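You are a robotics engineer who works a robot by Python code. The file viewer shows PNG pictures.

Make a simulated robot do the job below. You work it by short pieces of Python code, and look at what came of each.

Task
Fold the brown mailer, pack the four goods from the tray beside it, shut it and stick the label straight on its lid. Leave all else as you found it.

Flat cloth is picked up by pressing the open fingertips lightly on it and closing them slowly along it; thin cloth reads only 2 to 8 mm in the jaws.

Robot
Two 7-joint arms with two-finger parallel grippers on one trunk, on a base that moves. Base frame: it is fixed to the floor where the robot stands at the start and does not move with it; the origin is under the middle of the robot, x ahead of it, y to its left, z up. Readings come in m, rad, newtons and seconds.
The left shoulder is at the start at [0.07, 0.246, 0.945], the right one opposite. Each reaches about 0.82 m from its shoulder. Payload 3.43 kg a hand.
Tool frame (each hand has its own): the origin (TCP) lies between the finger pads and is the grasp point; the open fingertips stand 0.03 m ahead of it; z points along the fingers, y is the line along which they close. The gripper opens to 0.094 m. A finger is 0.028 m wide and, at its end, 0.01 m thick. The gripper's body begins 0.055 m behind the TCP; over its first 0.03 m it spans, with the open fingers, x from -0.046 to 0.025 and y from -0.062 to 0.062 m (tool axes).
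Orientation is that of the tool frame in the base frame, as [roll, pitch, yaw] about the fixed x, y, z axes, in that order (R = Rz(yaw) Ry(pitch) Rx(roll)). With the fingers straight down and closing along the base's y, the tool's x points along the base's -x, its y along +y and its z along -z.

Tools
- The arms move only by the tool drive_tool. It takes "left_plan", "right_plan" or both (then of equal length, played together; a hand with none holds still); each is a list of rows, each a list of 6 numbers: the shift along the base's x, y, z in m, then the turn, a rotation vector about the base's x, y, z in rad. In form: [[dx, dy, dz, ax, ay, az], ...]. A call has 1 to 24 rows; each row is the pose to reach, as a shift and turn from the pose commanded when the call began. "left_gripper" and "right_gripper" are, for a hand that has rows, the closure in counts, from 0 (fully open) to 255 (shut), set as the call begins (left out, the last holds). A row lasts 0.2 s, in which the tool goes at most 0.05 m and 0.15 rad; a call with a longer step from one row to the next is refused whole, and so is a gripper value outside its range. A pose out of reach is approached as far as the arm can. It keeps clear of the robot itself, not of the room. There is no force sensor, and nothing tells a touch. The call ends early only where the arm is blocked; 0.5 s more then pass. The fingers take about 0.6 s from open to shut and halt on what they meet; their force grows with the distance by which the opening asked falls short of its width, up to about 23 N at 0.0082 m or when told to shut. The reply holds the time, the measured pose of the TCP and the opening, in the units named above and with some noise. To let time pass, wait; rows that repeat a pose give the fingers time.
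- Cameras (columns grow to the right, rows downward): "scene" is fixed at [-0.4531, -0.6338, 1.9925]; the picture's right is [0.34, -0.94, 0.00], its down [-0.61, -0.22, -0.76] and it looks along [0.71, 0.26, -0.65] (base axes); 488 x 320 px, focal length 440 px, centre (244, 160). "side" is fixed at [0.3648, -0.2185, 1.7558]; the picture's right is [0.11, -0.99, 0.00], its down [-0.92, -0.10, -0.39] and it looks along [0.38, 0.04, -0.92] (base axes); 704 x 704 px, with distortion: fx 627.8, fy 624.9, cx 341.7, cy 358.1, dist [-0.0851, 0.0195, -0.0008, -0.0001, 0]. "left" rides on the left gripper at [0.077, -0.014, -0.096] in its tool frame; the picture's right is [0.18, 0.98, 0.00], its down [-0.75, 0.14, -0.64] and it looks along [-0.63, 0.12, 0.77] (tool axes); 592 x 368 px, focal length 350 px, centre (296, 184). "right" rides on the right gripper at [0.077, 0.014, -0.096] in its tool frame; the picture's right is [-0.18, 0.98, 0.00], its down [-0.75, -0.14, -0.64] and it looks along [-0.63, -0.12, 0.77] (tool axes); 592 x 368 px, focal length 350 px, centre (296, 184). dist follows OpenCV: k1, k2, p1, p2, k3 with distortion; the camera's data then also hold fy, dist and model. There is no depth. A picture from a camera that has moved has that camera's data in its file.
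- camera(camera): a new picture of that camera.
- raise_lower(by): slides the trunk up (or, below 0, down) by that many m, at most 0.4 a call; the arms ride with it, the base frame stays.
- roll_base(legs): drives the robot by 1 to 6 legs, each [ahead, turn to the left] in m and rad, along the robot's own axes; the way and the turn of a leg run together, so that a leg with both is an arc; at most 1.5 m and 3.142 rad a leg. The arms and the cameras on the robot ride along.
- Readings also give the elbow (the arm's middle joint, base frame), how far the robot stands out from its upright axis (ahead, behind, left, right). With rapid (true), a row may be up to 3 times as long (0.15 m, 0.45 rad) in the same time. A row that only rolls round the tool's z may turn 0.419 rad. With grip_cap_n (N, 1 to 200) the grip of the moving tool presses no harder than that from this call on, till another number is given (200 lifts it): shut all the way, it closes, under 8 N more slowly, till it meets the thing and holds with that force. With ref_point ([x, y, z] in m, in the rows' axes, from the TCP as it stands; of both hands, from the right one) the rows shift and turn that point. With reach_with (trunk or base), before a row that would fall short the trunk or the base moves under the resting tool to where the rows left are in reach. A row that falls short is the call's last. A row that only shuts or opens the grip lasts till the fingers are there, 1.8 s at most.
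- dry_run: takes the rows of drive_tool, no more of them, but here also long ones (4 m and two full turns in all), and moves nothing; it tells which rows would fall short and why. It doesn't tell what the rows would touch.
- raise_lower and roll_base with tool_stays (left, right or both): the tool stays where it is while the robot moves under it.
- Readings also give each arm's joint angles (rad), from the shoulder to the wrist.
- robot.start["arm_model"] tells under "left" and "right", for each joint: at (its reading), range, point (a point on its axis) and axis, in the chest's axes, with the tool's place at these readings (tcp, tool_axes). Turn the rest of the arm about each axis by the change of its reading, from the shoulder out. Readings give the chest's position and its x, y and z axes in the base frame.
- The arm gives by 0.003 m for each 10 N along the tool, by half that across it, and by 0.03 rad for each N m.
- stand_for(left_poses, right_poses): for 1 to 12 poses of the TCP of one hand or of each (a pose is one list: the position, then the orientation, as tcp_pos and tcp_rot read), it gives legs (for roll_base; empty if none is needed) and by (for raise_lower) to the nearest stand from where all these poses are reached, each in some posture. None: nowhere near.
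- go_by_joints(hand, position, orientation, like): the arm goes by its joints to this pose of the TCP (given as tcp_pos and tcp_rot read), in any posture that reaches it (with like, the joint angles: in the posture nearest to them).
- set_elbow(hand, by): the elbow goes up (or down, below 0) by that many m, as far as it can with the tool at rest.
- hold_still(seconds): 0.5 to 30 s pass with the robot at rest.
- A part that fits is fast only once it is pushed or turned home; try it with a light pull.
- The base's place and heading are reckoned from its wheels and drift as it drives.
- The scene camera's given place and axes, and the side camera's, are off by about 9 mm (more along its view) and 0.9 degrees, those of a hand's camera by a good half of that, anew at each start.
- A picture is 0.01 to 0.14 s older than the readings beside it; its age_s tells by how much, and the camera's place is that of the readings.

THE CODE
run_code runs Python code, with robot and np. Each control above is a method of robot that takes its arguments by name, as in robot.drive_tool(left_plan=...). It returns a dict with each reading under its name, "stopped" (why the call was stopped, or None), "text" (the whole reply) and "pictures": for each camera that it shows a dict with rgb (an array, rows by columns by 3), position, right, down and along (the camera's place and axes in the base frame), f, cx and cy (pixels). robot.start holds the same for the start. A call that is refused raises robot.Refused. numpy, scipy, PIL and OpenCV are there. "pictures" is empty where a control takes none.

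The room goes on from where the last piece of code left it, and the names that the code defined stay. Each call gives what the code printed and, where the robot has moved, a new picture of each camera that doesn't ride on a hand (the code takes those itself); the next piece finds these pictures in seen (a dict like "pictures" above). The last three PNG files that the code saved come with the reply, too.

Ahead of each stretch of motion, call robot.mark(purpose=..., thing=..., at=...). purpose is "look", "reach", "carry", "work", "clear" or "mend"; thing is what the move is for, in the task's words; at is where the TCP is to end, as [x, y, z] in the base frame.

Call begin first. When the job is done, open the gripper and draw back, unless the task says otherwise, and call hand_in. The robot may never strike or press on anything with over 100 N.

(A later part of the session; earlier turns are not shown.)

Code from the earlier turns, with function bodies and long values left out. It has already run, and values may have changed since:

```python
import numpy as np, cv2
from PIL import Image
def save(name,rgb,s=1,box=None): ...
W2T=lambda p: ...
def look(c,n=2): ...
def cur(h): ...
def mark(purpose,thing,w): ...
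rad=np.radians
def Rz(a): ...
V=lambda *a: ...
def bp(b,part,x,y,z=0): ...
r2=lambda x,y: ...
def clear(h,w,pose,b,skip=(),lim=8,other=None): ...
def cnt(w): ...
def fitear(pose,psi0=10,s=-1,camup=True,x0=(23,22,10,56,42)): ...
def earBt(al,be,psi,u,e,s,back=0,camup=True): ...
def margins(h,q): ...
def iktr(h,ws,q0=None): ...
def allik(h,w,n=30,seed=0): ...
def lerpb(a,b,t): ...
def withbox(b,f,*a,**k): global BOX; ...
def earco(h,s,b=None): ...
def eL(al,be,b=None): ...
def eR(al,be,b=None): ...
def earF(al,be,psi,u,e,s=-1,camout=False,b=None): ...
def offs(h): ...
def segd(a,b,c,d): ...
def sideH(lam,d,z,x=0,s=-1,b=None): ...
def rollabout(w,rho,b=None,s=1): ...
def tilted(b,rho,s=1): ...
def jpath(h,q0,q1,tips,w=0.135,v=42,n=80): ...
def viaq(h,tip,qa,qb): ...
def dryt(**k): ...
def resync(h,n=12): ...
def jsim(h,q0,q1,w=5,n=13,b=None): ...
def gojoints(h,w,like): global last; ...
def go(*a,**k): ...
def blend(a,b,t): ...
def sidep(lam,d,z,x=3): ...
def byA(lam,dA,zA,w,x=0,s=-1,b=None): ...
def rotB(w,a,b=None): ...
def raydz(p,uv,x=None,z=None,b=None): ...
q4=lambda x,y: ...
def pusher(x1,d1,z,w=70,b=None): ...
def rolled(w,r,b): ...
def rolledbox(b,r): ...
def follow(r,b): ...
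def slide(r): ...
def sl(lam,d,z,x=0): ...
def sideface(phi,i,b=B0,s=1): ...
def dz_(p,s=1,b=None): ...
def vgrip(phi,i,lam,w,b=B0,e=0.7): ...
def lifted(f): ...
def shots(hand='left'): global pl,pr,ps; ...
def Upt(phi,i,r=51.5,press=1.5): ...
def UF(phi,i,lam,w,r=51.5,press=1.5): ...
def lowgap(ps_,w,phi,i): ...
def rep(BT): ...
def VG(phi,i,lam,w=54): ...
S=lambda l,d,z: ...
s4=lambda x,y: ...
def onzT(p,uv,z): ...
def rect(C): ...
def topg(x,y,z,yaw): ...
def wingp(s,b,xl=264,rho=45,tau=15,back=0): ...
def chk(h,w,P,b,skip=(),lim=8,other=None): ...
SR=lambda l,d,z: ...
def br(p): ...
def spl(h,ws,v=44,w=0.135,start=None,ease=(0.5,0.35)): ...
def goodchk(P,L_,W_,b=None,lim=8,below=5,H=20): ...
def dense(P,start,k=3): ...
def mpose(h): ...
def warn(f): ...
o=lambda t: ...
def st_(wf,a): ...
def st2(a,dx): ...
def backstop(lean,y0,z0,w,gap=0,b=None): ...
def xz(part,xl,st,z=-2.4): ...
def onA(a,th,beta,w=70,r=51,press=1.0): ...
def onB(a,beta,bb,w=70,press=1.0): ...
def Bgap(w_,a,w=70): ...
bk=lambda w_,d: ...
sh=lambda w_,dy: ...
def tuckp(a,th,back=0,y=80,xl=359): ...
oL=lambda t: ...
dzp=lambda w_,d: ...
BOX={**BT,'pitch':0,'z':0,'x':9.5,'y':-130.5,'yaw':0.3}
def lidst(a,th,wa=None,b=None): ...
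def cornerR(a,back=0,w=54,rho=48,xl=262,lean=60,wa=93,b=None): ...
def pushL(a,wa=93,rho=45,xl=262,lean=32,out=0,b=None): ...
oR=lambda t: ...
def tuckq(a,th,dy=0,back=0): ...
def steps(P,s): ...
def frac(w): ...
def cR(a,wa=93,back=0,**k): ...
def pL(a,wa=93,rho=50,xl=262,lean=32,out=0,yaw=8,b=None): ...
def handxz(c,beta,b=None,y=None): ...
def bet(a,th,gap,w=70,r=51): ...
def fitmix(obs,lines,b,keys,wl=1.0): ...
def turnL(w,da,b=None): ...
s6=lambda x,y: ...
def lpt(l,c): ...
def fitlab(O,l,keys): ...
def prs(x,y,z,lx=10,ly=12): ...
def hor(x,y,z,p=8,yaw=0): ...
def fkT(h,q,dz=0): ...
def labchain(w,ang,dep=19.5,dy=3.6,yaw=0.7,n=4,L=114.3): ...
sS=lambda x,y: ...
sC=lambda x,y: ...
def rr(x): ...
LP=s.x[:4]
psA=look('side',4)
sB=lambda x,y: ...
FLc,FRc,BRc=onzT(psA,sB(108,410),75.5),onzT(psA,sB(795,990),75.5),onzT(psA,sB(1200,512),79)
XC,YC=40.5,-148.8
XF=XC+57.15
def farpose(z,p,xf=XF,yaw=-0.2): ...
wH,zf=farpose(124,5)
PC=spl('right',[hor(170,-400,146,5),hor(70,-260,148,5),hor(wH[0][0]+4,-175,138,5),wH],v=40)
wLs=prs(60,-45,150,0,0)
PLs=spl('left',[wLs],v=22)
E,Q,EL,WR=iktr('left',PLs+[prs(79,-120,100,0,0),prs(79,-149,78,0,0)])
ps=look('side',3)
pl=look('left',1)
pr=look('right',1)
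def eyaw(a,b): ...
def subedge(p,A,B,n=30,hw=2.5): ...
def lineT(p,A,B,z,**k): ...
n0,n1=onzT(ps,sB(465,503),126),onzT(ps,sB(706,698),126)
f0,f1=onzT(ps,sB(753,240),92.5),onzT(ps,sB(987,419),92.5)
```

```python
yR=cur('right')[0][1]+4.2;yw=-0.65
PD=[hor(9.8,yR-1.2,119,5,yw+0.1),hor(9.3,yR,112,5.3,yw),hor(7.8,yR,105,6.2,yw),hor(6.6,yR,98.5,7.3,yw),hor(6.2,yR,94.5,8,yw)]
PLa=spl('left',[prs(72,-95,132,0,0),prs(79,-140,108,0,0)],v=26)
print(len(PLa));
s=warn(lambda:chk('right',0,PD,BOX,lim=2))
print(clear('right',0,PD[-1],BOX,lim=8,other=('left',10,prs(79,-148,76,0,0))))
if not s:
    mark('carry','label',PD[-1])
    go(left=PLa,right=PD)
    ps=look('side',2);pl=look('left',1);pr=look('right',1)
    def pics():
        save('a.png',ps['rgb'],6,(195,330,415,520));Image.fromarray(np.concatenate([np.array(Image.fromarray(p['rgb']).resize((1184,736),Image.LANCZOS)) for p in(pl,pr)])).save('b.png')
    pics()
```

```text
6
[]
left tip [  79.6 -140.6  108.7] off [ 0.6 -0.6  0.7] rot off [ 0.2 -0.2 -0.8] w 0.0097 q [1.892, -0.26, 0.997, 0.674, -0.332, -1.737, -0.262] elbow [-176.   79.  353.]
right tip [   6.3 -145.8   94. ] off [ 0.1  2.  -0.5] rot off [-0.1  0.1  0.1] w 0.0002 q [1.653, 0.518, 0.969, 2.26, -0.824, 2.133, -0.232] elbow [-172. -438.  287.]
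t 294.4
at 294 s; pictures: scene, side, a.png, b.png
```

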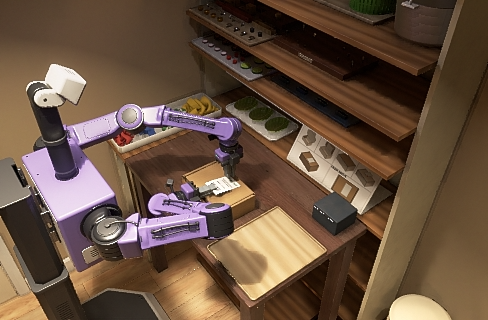

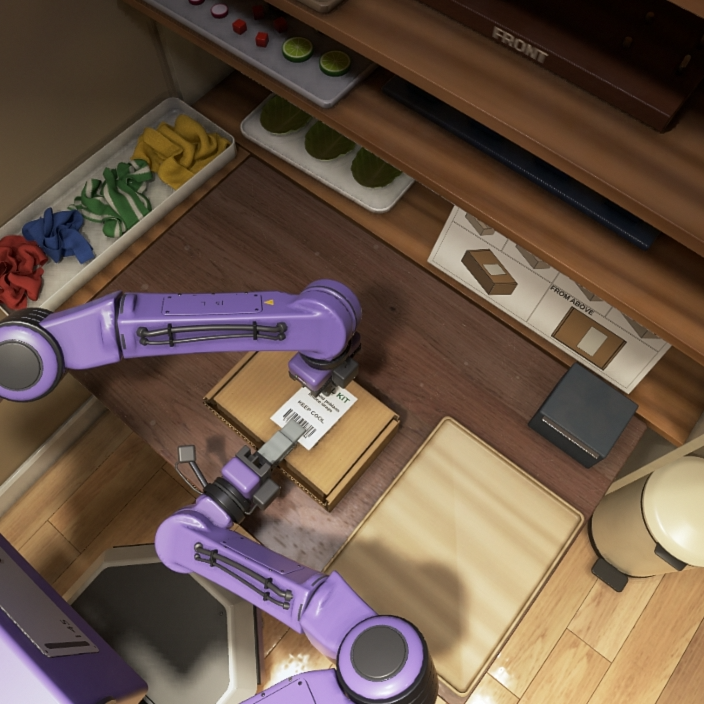

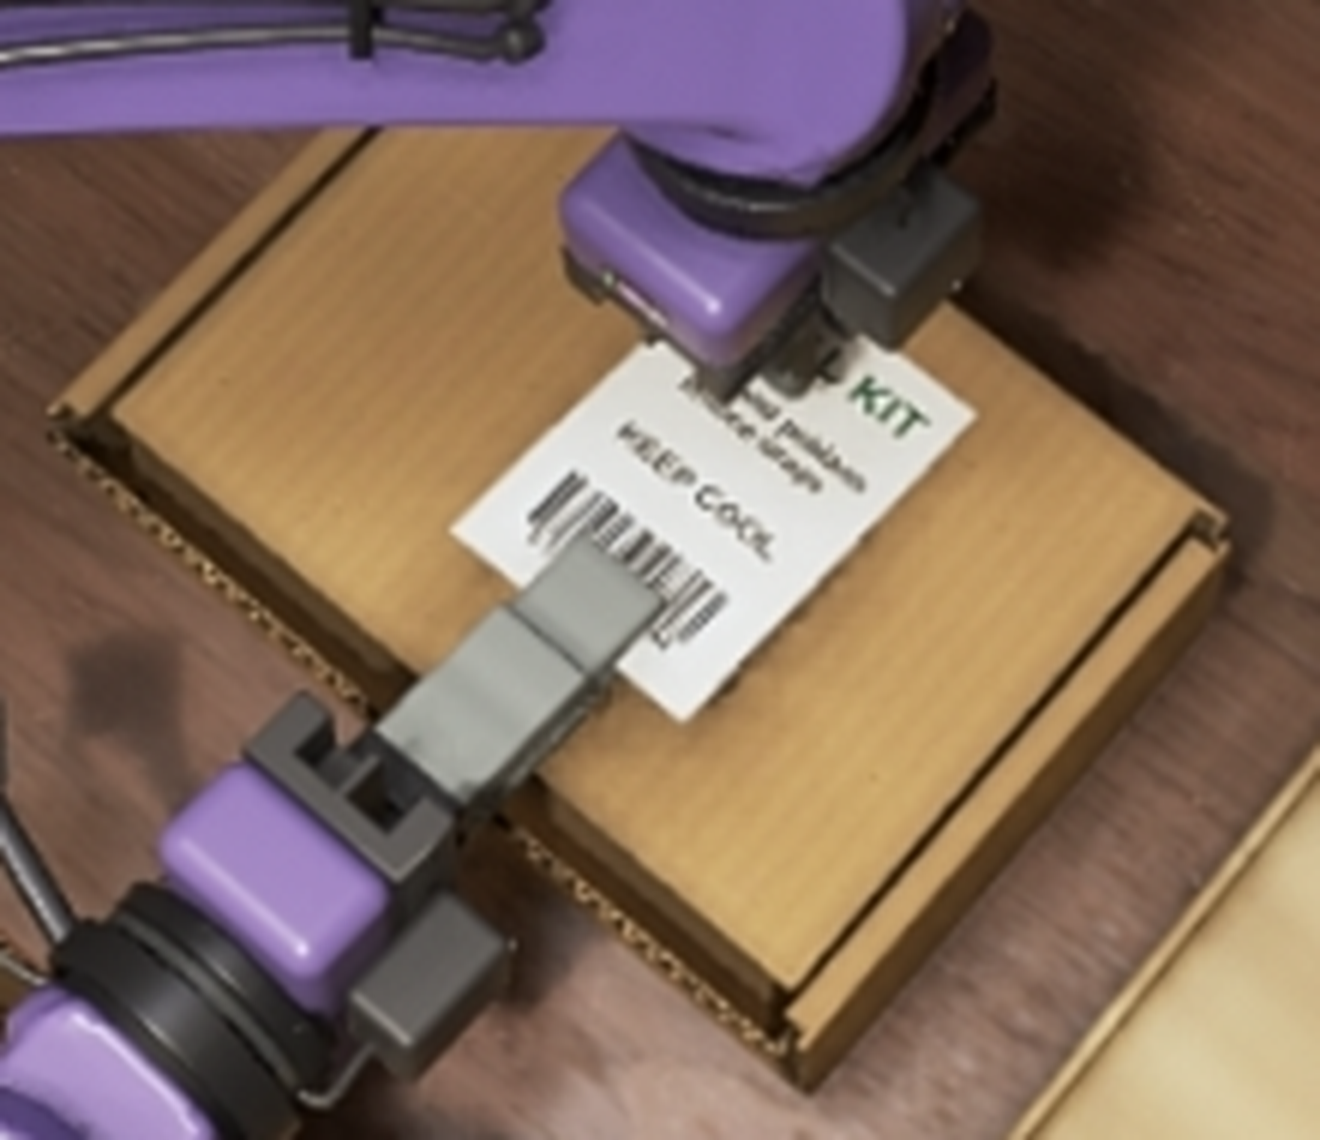

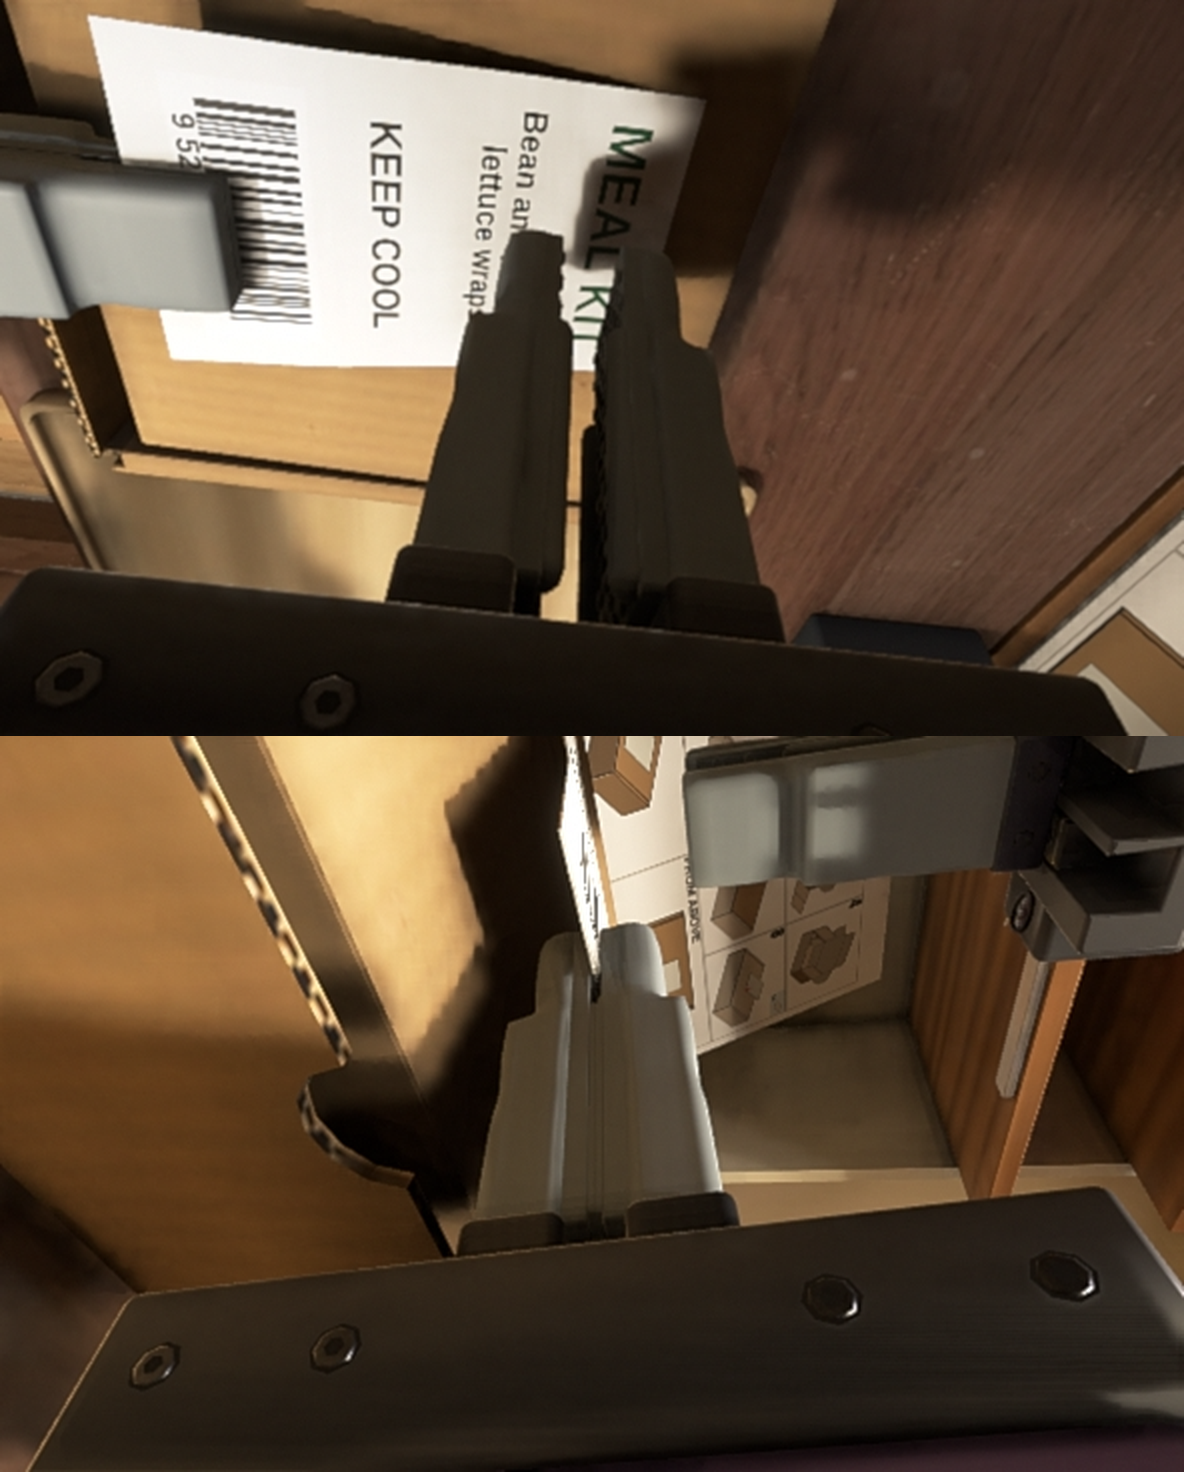

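```python
print('L: label far',lineT(pl,r2(704,100),r2(668,245),78.8),'lid back',lineT(pl,r2(835,0),r2(716,335),79))
print('L: near',eyaw(onzT(pl,r2(88,16),97),onzT(pl,r2(171,358),97)),onzT(pl,r2(88,16),97),onzT(pl,r2(171,358),97),'far-left',onzT(pl,r2(704,100),78.8),'lid right',lineT(pl,r2(143,443),r2(420,482),76.5,hw=1.5))
n0,n1,f1=onzT(ps,sB(449,528),97),onzT(ps,sB(682,723),97),onzT(ps,sB(977,413),78.8);print(n0,n1,eyaw(n0,n1),f1,np.degrees(np.arctan2((f1-n1)[1],(f1-n1)[0])))
```

```text
L: label far (array([ 100.4, -124.7,   78.8]), -0.21) lid back (array([ 119.7, -121.2,   79. ]), -0.28)
L: near -0.92 [ -12.92 -107.28   97.  ] [ -14.16 -184.78   97.  ] far-left [ 100.01 -108.02   78.8 ] lid right (array([  -0.4, -242.6,   76.5]), -1.92)
[ -10.47 -105.56   97.  ] [ -11.74 -182.8    97.  ] -0.94 [ 101.63 -184.51   78.8 ] -0.8648459200789094
at 294 s; pictures: none, as the robot has not moved
```

```python
PLp=[prs(80.5,-143,98,0,0),prs(81.5,-145,87,0,0),prs(81.5,-145,81,0,0),prs(81.5,-145,77.5,0,0),prs(81.5,-145,75.3,0,0),prs(81.5,-145,75.3,0,0)]
r=cur('right');PRp=[r,r,dzp(r,(0.8,0,0)),dzp(r,(1.2,0,0))]
mark('work','label on the lid',PLp[-1])
go(left=PLp,right=PRp)
ps=look('side',2);pl=look('left',1);pr=look('right',1);pics();print(mpose('left')[0])
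```

```text
left tip [  82.5 -144.4   78. ] off [1.  0.6 2.7] rot off [ 0.1 -0.3 -0.8] w 0.0097 q [1.834, -0.284, 0.963, 0.648, -0.365, -1.676, -0.293] elbow [-170.   76.  336.]
right tip [   6.3 -145.9   94.1] off [-1.1  1.9 -0.4] rot off [-0.1  0.1  0.1] w 0.0002 q [1.653, 0.518, 0.969, 2.26, -0.822, 2.133, -0.23] elbow [-172. -438.  287.]
t 295.9
[  82.46 -144.38   78.05]
at 296 s; pictures: scene, side, a.png, b.png
```

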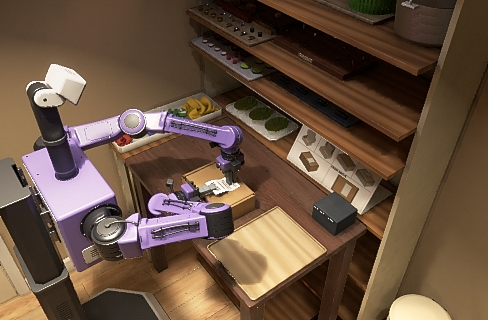

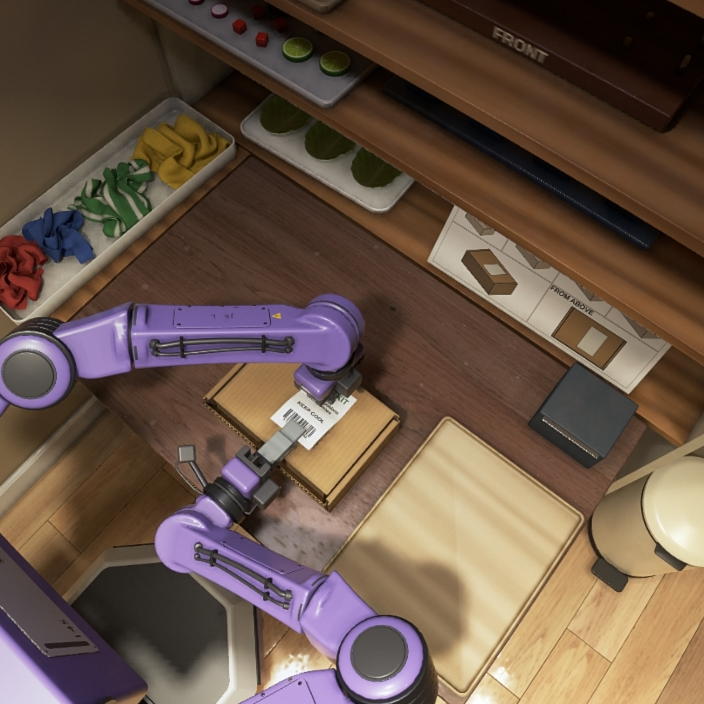

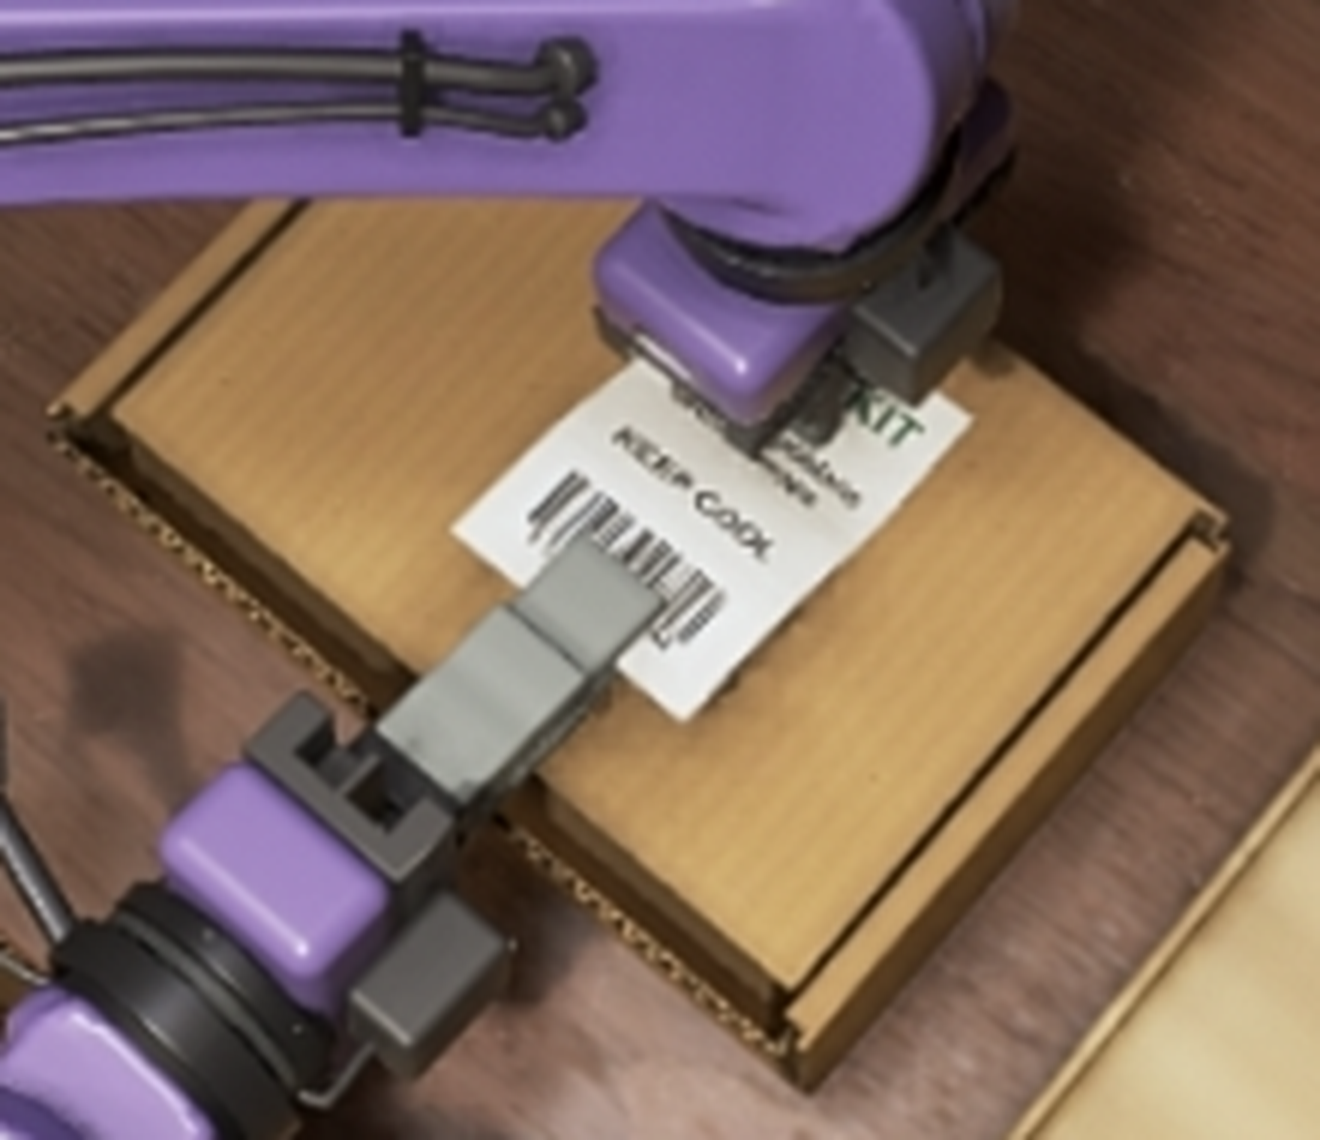

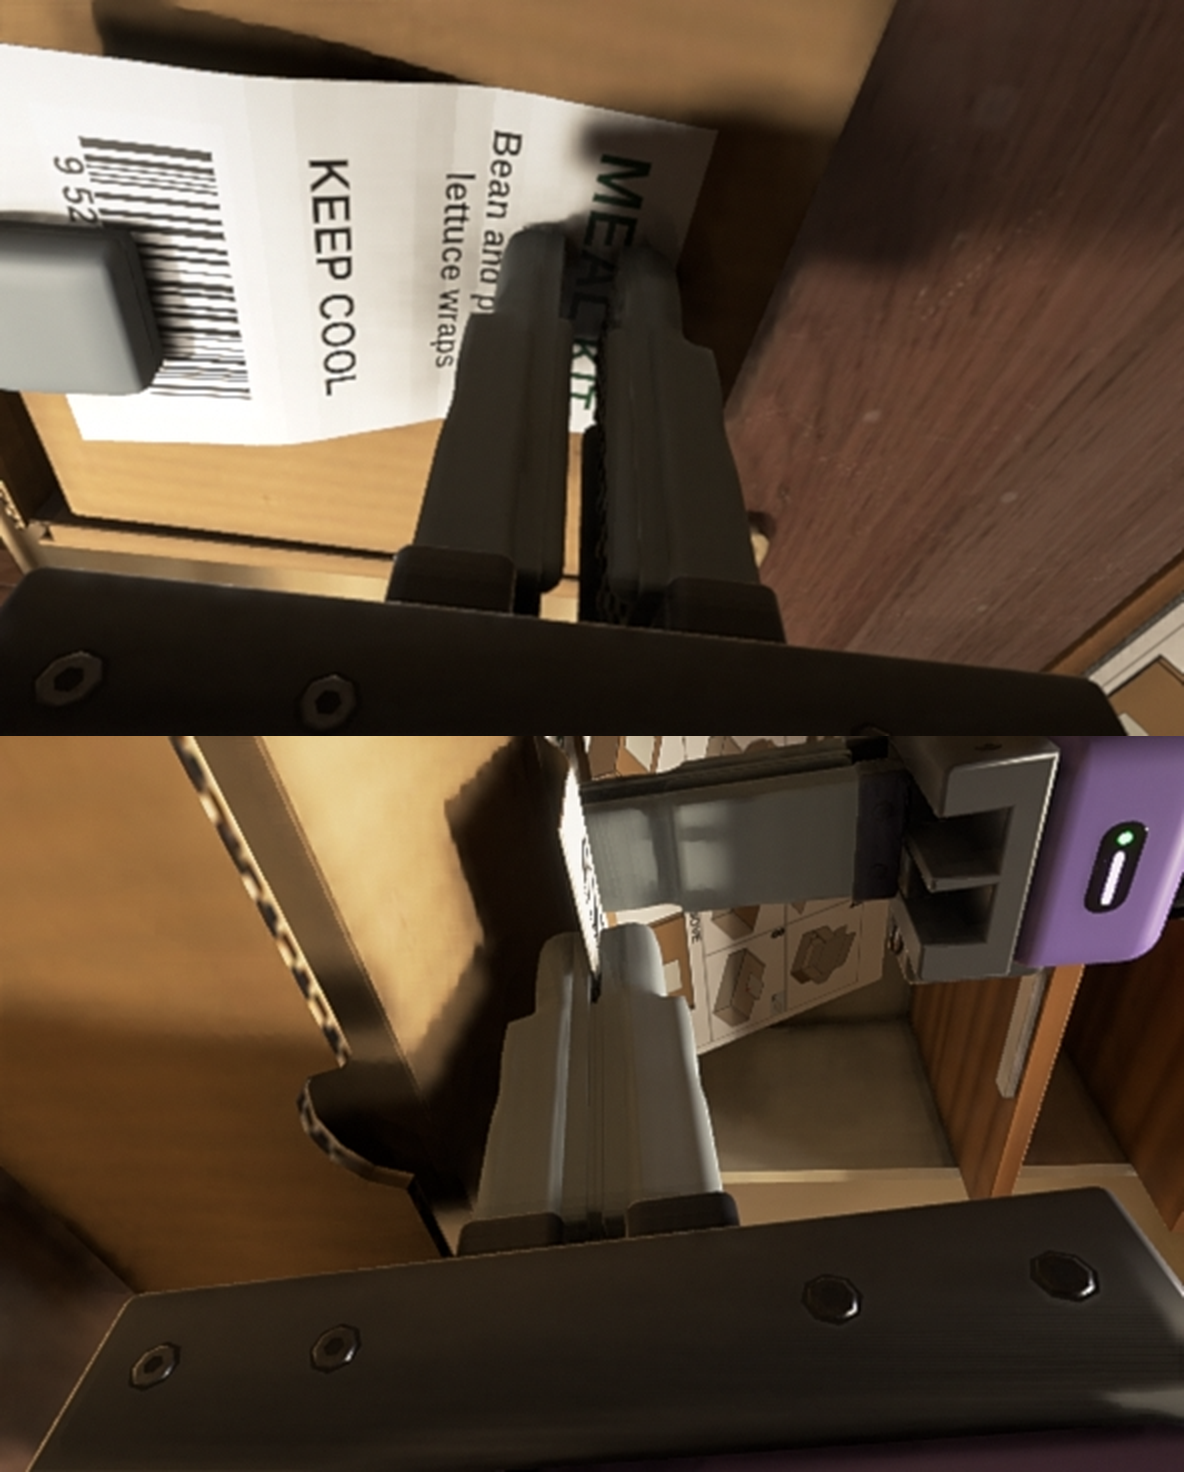

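```python
PLu=[prs(81.5,-145,82,0,0),prs(76,-145,96,0,0),prs(60,-145,104,0,0),prs(54,-145,105,0,0)]
mark('reach','middle of the label',PLu[-1])
go(left=PLu,right=[cur('right')])
ps=look('side',2);pl=look('left',1);pr=look('right',1);pics()
```

```text
left tip [  53.5 -146.8  105.6] off [-0.5 -1.8  0.6] rot off [ 0.1 -0.5 -0.8] w 0.0097 q [1.957, -0.194, 1.018, 0.887, -0.382, -1.646, -0.194] elbow [-173.   96.  373.]
right tip [   6.6 -146.2   93.7] off [-0.8  1.6 -0.8] rot off [-0.1  0.1  0.1] w 0.0002 q [1.644, 0.525, 0.977, 2.26, -0.827, 2.131, -0.239] elbow [-170. -438.  280.]
t 297.2
at 297 s; pictures: scene, side, a.png, b.png
```

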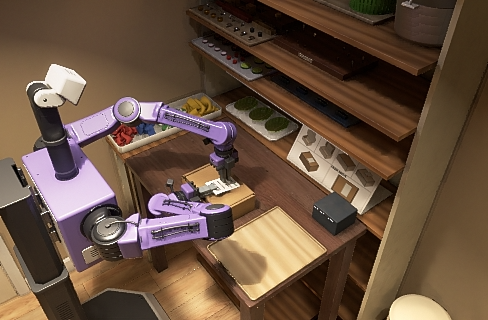

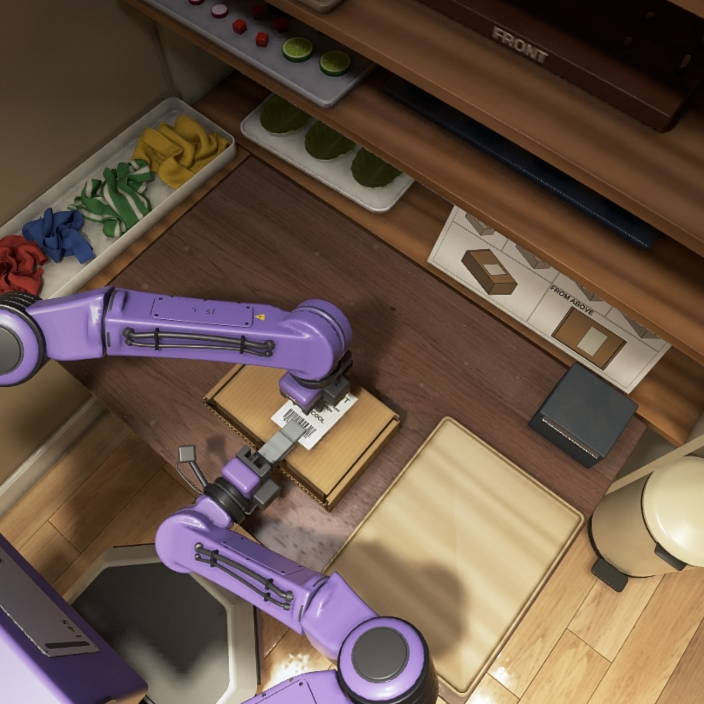

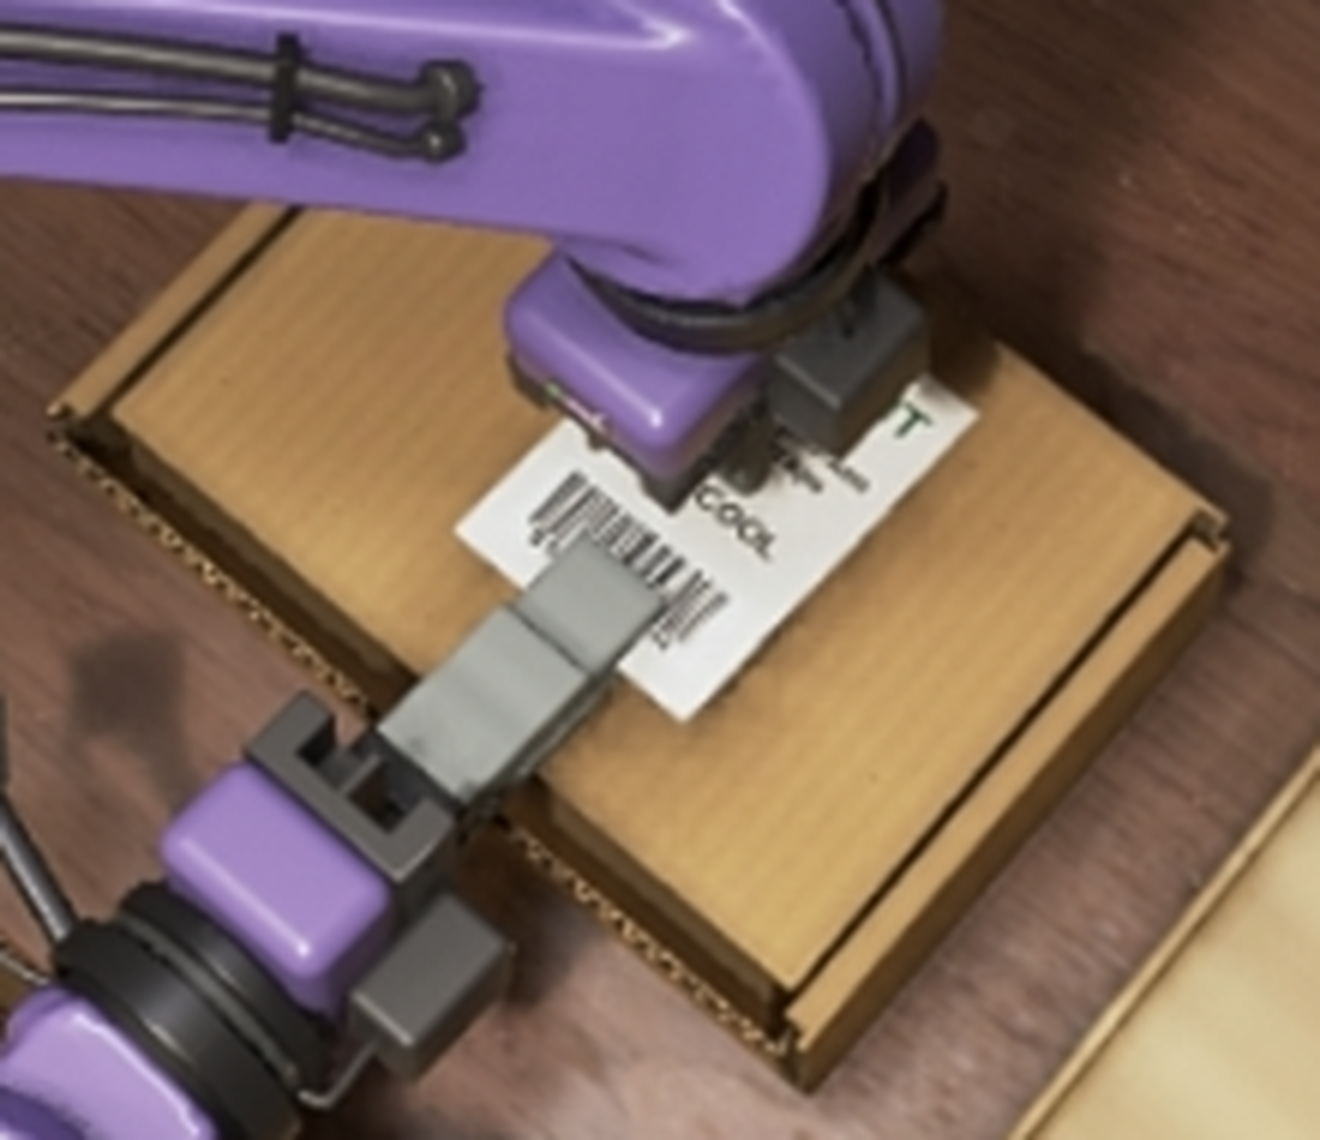

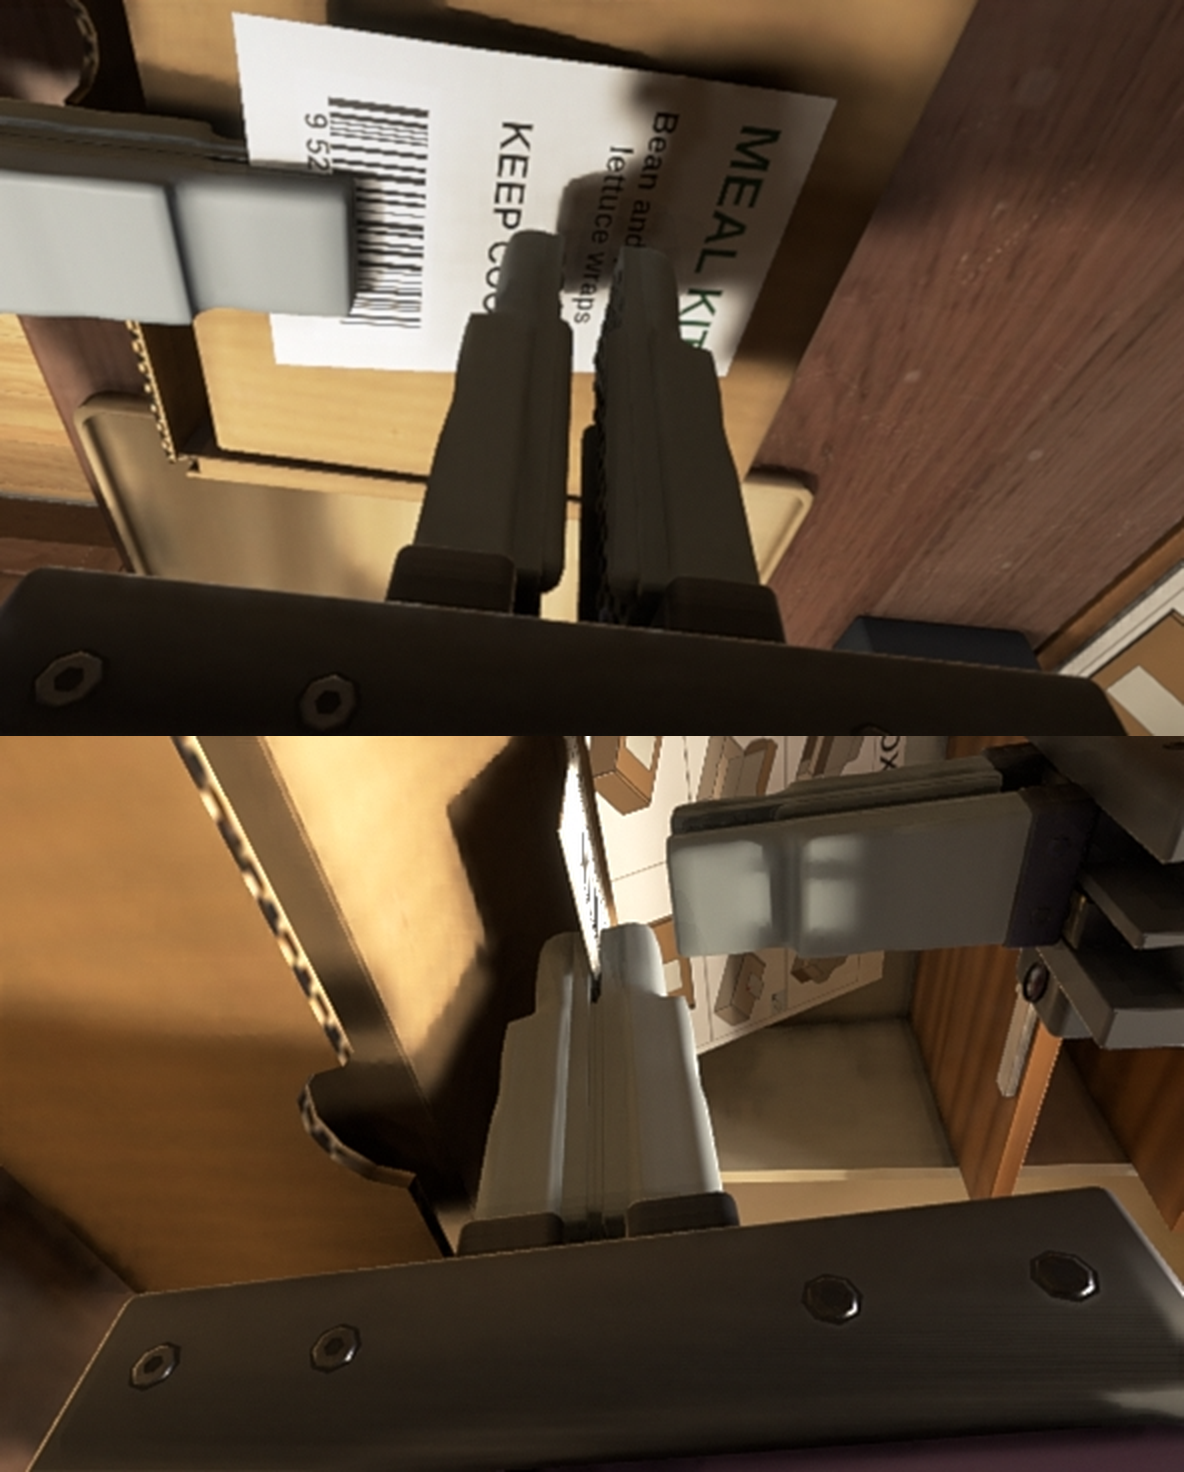

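```python
PLp=[prs(66,-145,102,0,0),prs(78,-145,93,0,0),prs(81,-145,83,0,0),prs(81,-145,77.5,0,0),prs(81,-145,74.5,0,0),prs(81,-145,73.2,0,0)]
mark('work','label on the lid',PLp[-1])
go(left=PLp,right=[cur('right')])
r=cur('right')
go(left=[PLp[-1]],right=[r,r],rg=cnt(8))
plP=look('left',1);save('c.png',plP['rgb'],2)
mark('reach','middle of the label',PLu[-1])
go(left=[prs(81,-145,80,0,0)]+PLu[1:],right=[r])
ps=look('side',2);pl=look('left',1);pr=look('right',1);pics()
```

```text
left tip [  80.3 -145.    77.3] off [-0.7 -0.   4.1] rot off [-0.  -0.5 -0.8] w 0.0096 q [1.833, -0.276, 0.981, 0.663, -0.386, -1.672, -0.283] elbow [-171.   73.  336.]
right tip [   6.5 -145.8   93.9] off [-0.9  2.  -0.6] rot off [-0.1  0.1  0.1] w 0.0002 q [1.642, 0.525, 0.979, 2.258, -0.827, 2.128, -0.237] elbow [-173. -436.  278.]
t 298.7
left tip [  80.4 -144.9   77.2] off [-0.6  0.1  4. ] rot off [ 0.1 -0.5 -0.7] w 0.0097 q [1.834, -0.274, 0.981, 0.665, -0.389, -1.669, -0.283] elbow [-169.   75.  336.]
right tip [   5.8 -145.8   94.1] off [-1.6  1.9 -0.4] rot off [-0.1 -0.   0.1] w 0.0087 q [1.642, 0.525, 0.977, 2.26, -0.827, 2.129, -0.239] elbow [-173. -436.  278.]
t 299.4
left tip [  53.2 -148.2  105.5] off [-0.8 -3.2  0.5] rot off [ 0.1 -0.4 -0.6] w 0.0097 q [1.965, -0.202, 0.995, 0.883, -0.361, -1.635, -0.206] elbow [-173.   96.  373.]
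right tip [   6.5 -146.    93.7] off [-0.9  1.8 -0.8] rot off [0.1 0.1 0.1] w 0.0087 q [1.642, 0.525, 0.979, 2.26, -0.827, 2.129, -0.239] elbow [-173. -436.  278.]
t 300.7
at 301 s; pictures: scene, side, c.png, a.png, b.png
```

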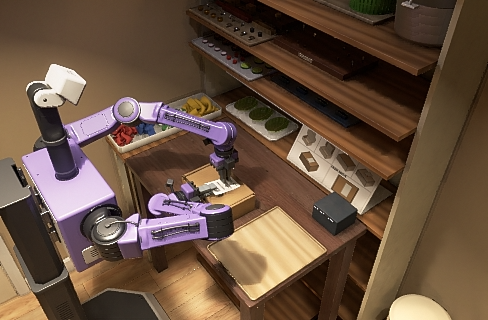

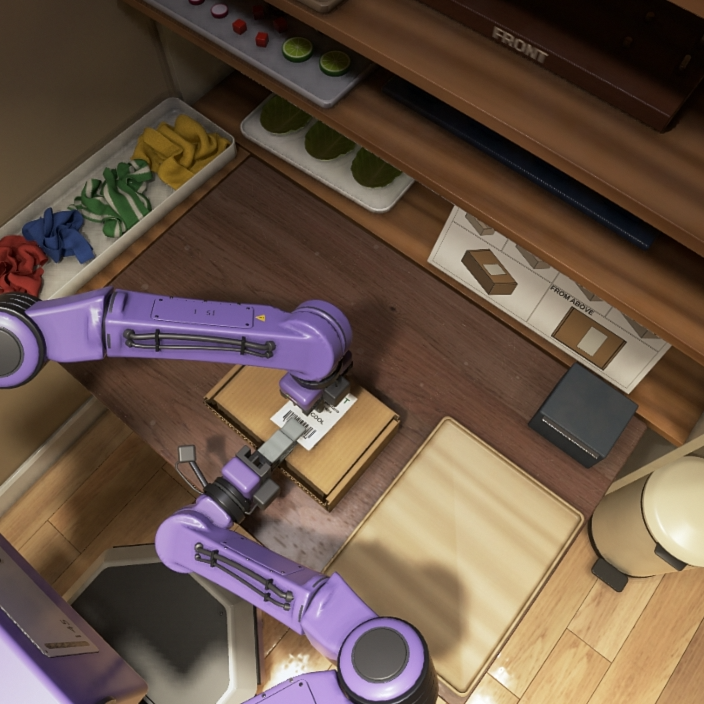

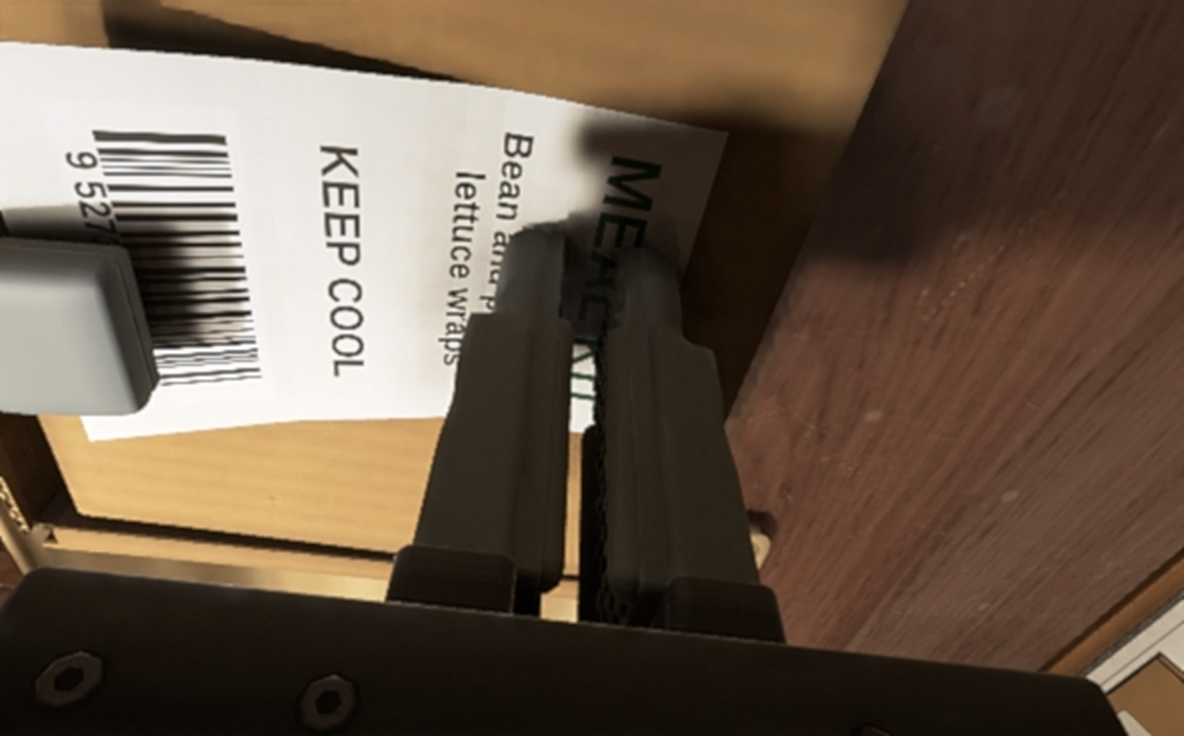

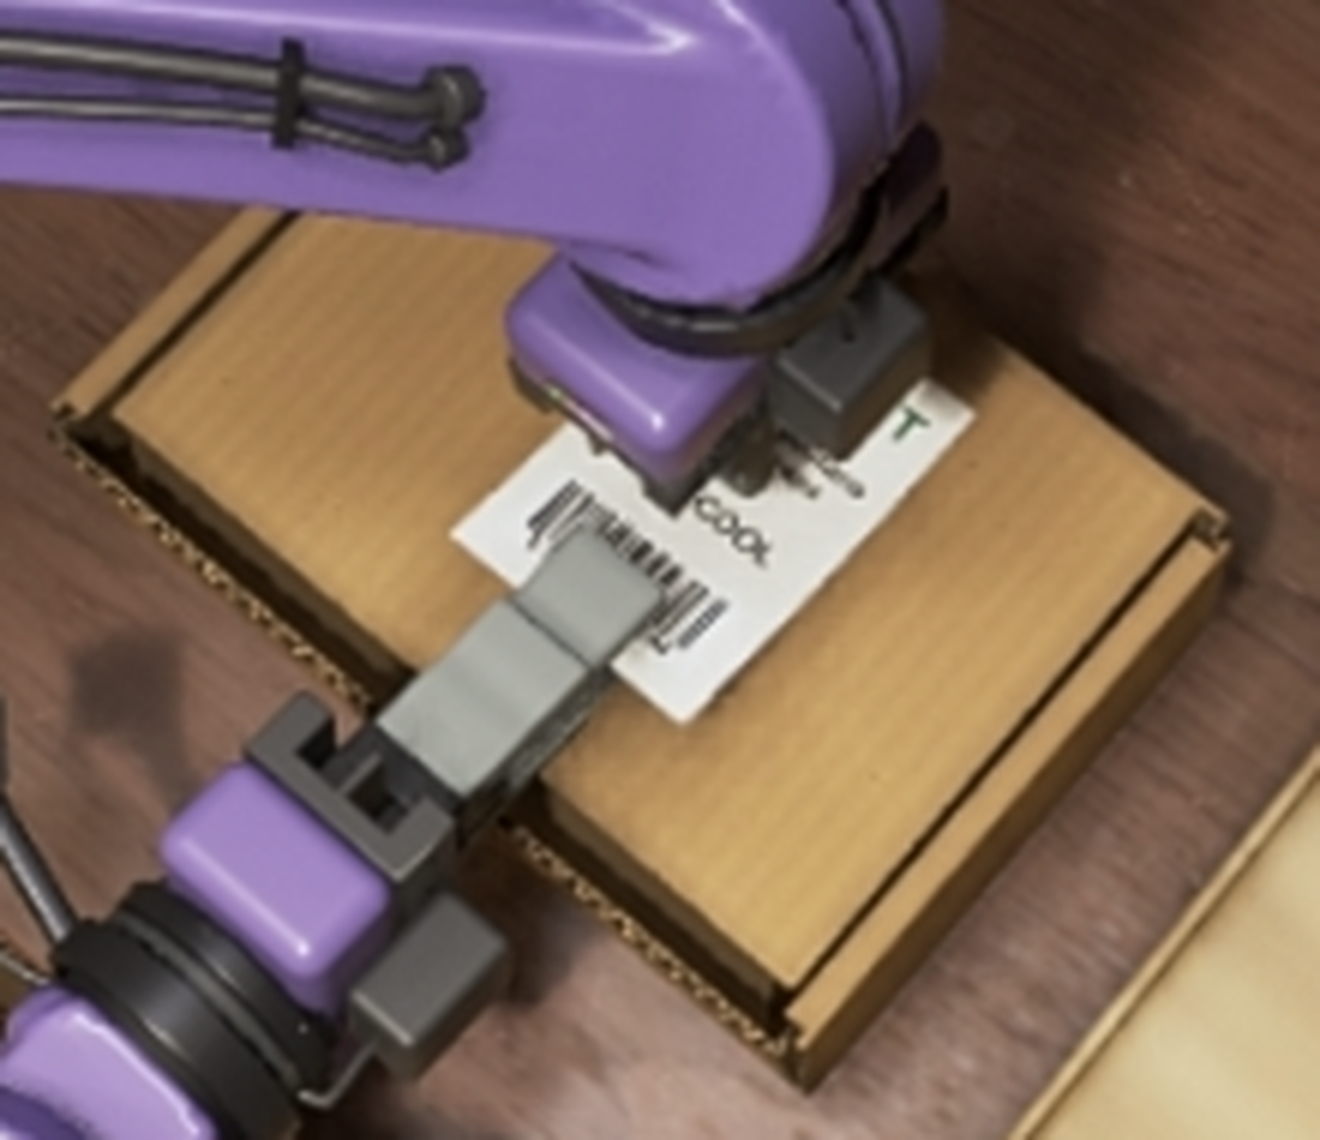

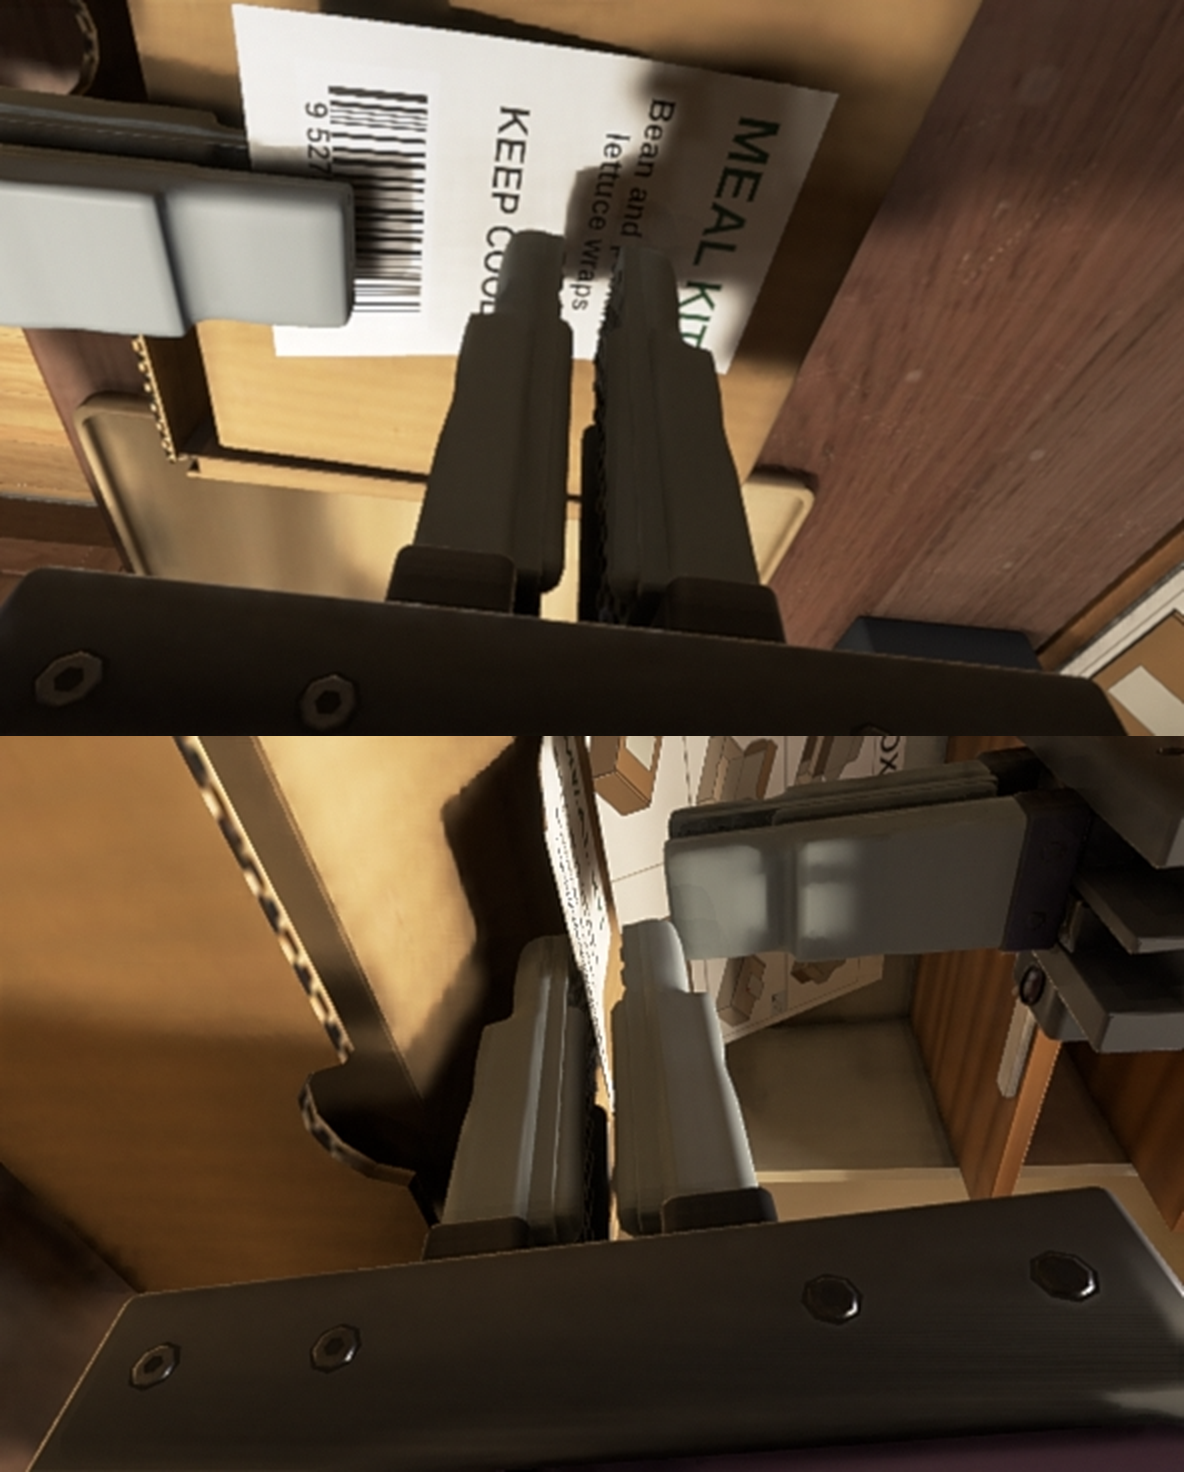

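```python
def edgeprof(p,c0,cols,rows0,sign,zl=77.6,yaw=-0.5):
    from scipy.ndimage import map_coordinates
    C=onzT(p,c0,zl);o=W2T(p['position']);nrm=Rz(yaw)[:,1];out=[]
    g=p['rgb'].astype(float);f=g[...,2]/(g[...,0]+8)
    for u,v0 in zip(cols,rows0):
        vs=np.linspace(v0-5,v0+5,101);gv=map_coordinates(g[...,2],[vs-0.5,np.full_like(vs,u-0.5)],order=1);gr=np.maximum(sign*np.diff(gv),0)**2;v=((vs[1:]+vs[:-1])/2*gr).sum()/gr.sum()
        d=onzT(p,V(u,v),0)-o;t=((C-o)@nrm)/(d@nrm);out.append((o+t*d)[[0,2]])
    return C.round(1),np.array(out).round(1).T
cols=np.arange(130,415,20.);print(edgeprof(pl,r2(838,94),cols,np.interp(cols,[116,230,320,419],[2.5,15.5,28.5,47]),1))
cols=np.arange(10,360,25.);print(edgeprof(plP,r2(728,132),cols,np.interp(cols,[0,130,250,364],[21,29.5,44,66]),1))
save('a.png',pl['rgb'],5,(200,0,440,100));save('b.png',pr['rgb'],8,(230,0,330,200))
```

```text
(array([ 103.1, -108.4,   77.6]), array([[-6.8,  0.3,  6.4, 12.9, 19.7, 26.6, 33.8, 41.3, 48.9, 56.8, 64.9, 73.3, 81.7, 90.3, 99. ],
       [91.7, 93. , 91.1, 89.4, 88.1, 86.1, 84.7, 83.5, 82.2, 80.8, 80. , 78.9, 78.8, 78.4, 78. ]]))
(array([ 101.5, -107.8,   77.6]), array([[-2. ,  3.3,  8.8, 14.7, 20.9, 27.4, 34.4, 41.7, 49.2, 57.1, 65.3, 73.7, 82.4, 91.1],
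       [94. , 92.1, 90. , 88.1, 86. , 83.9, 82.6, 81.1, 79.7, 78. , 76.9, 77.2, 77.5, 78. ]]))
at 301 s; pictures: a.png, b.png
```

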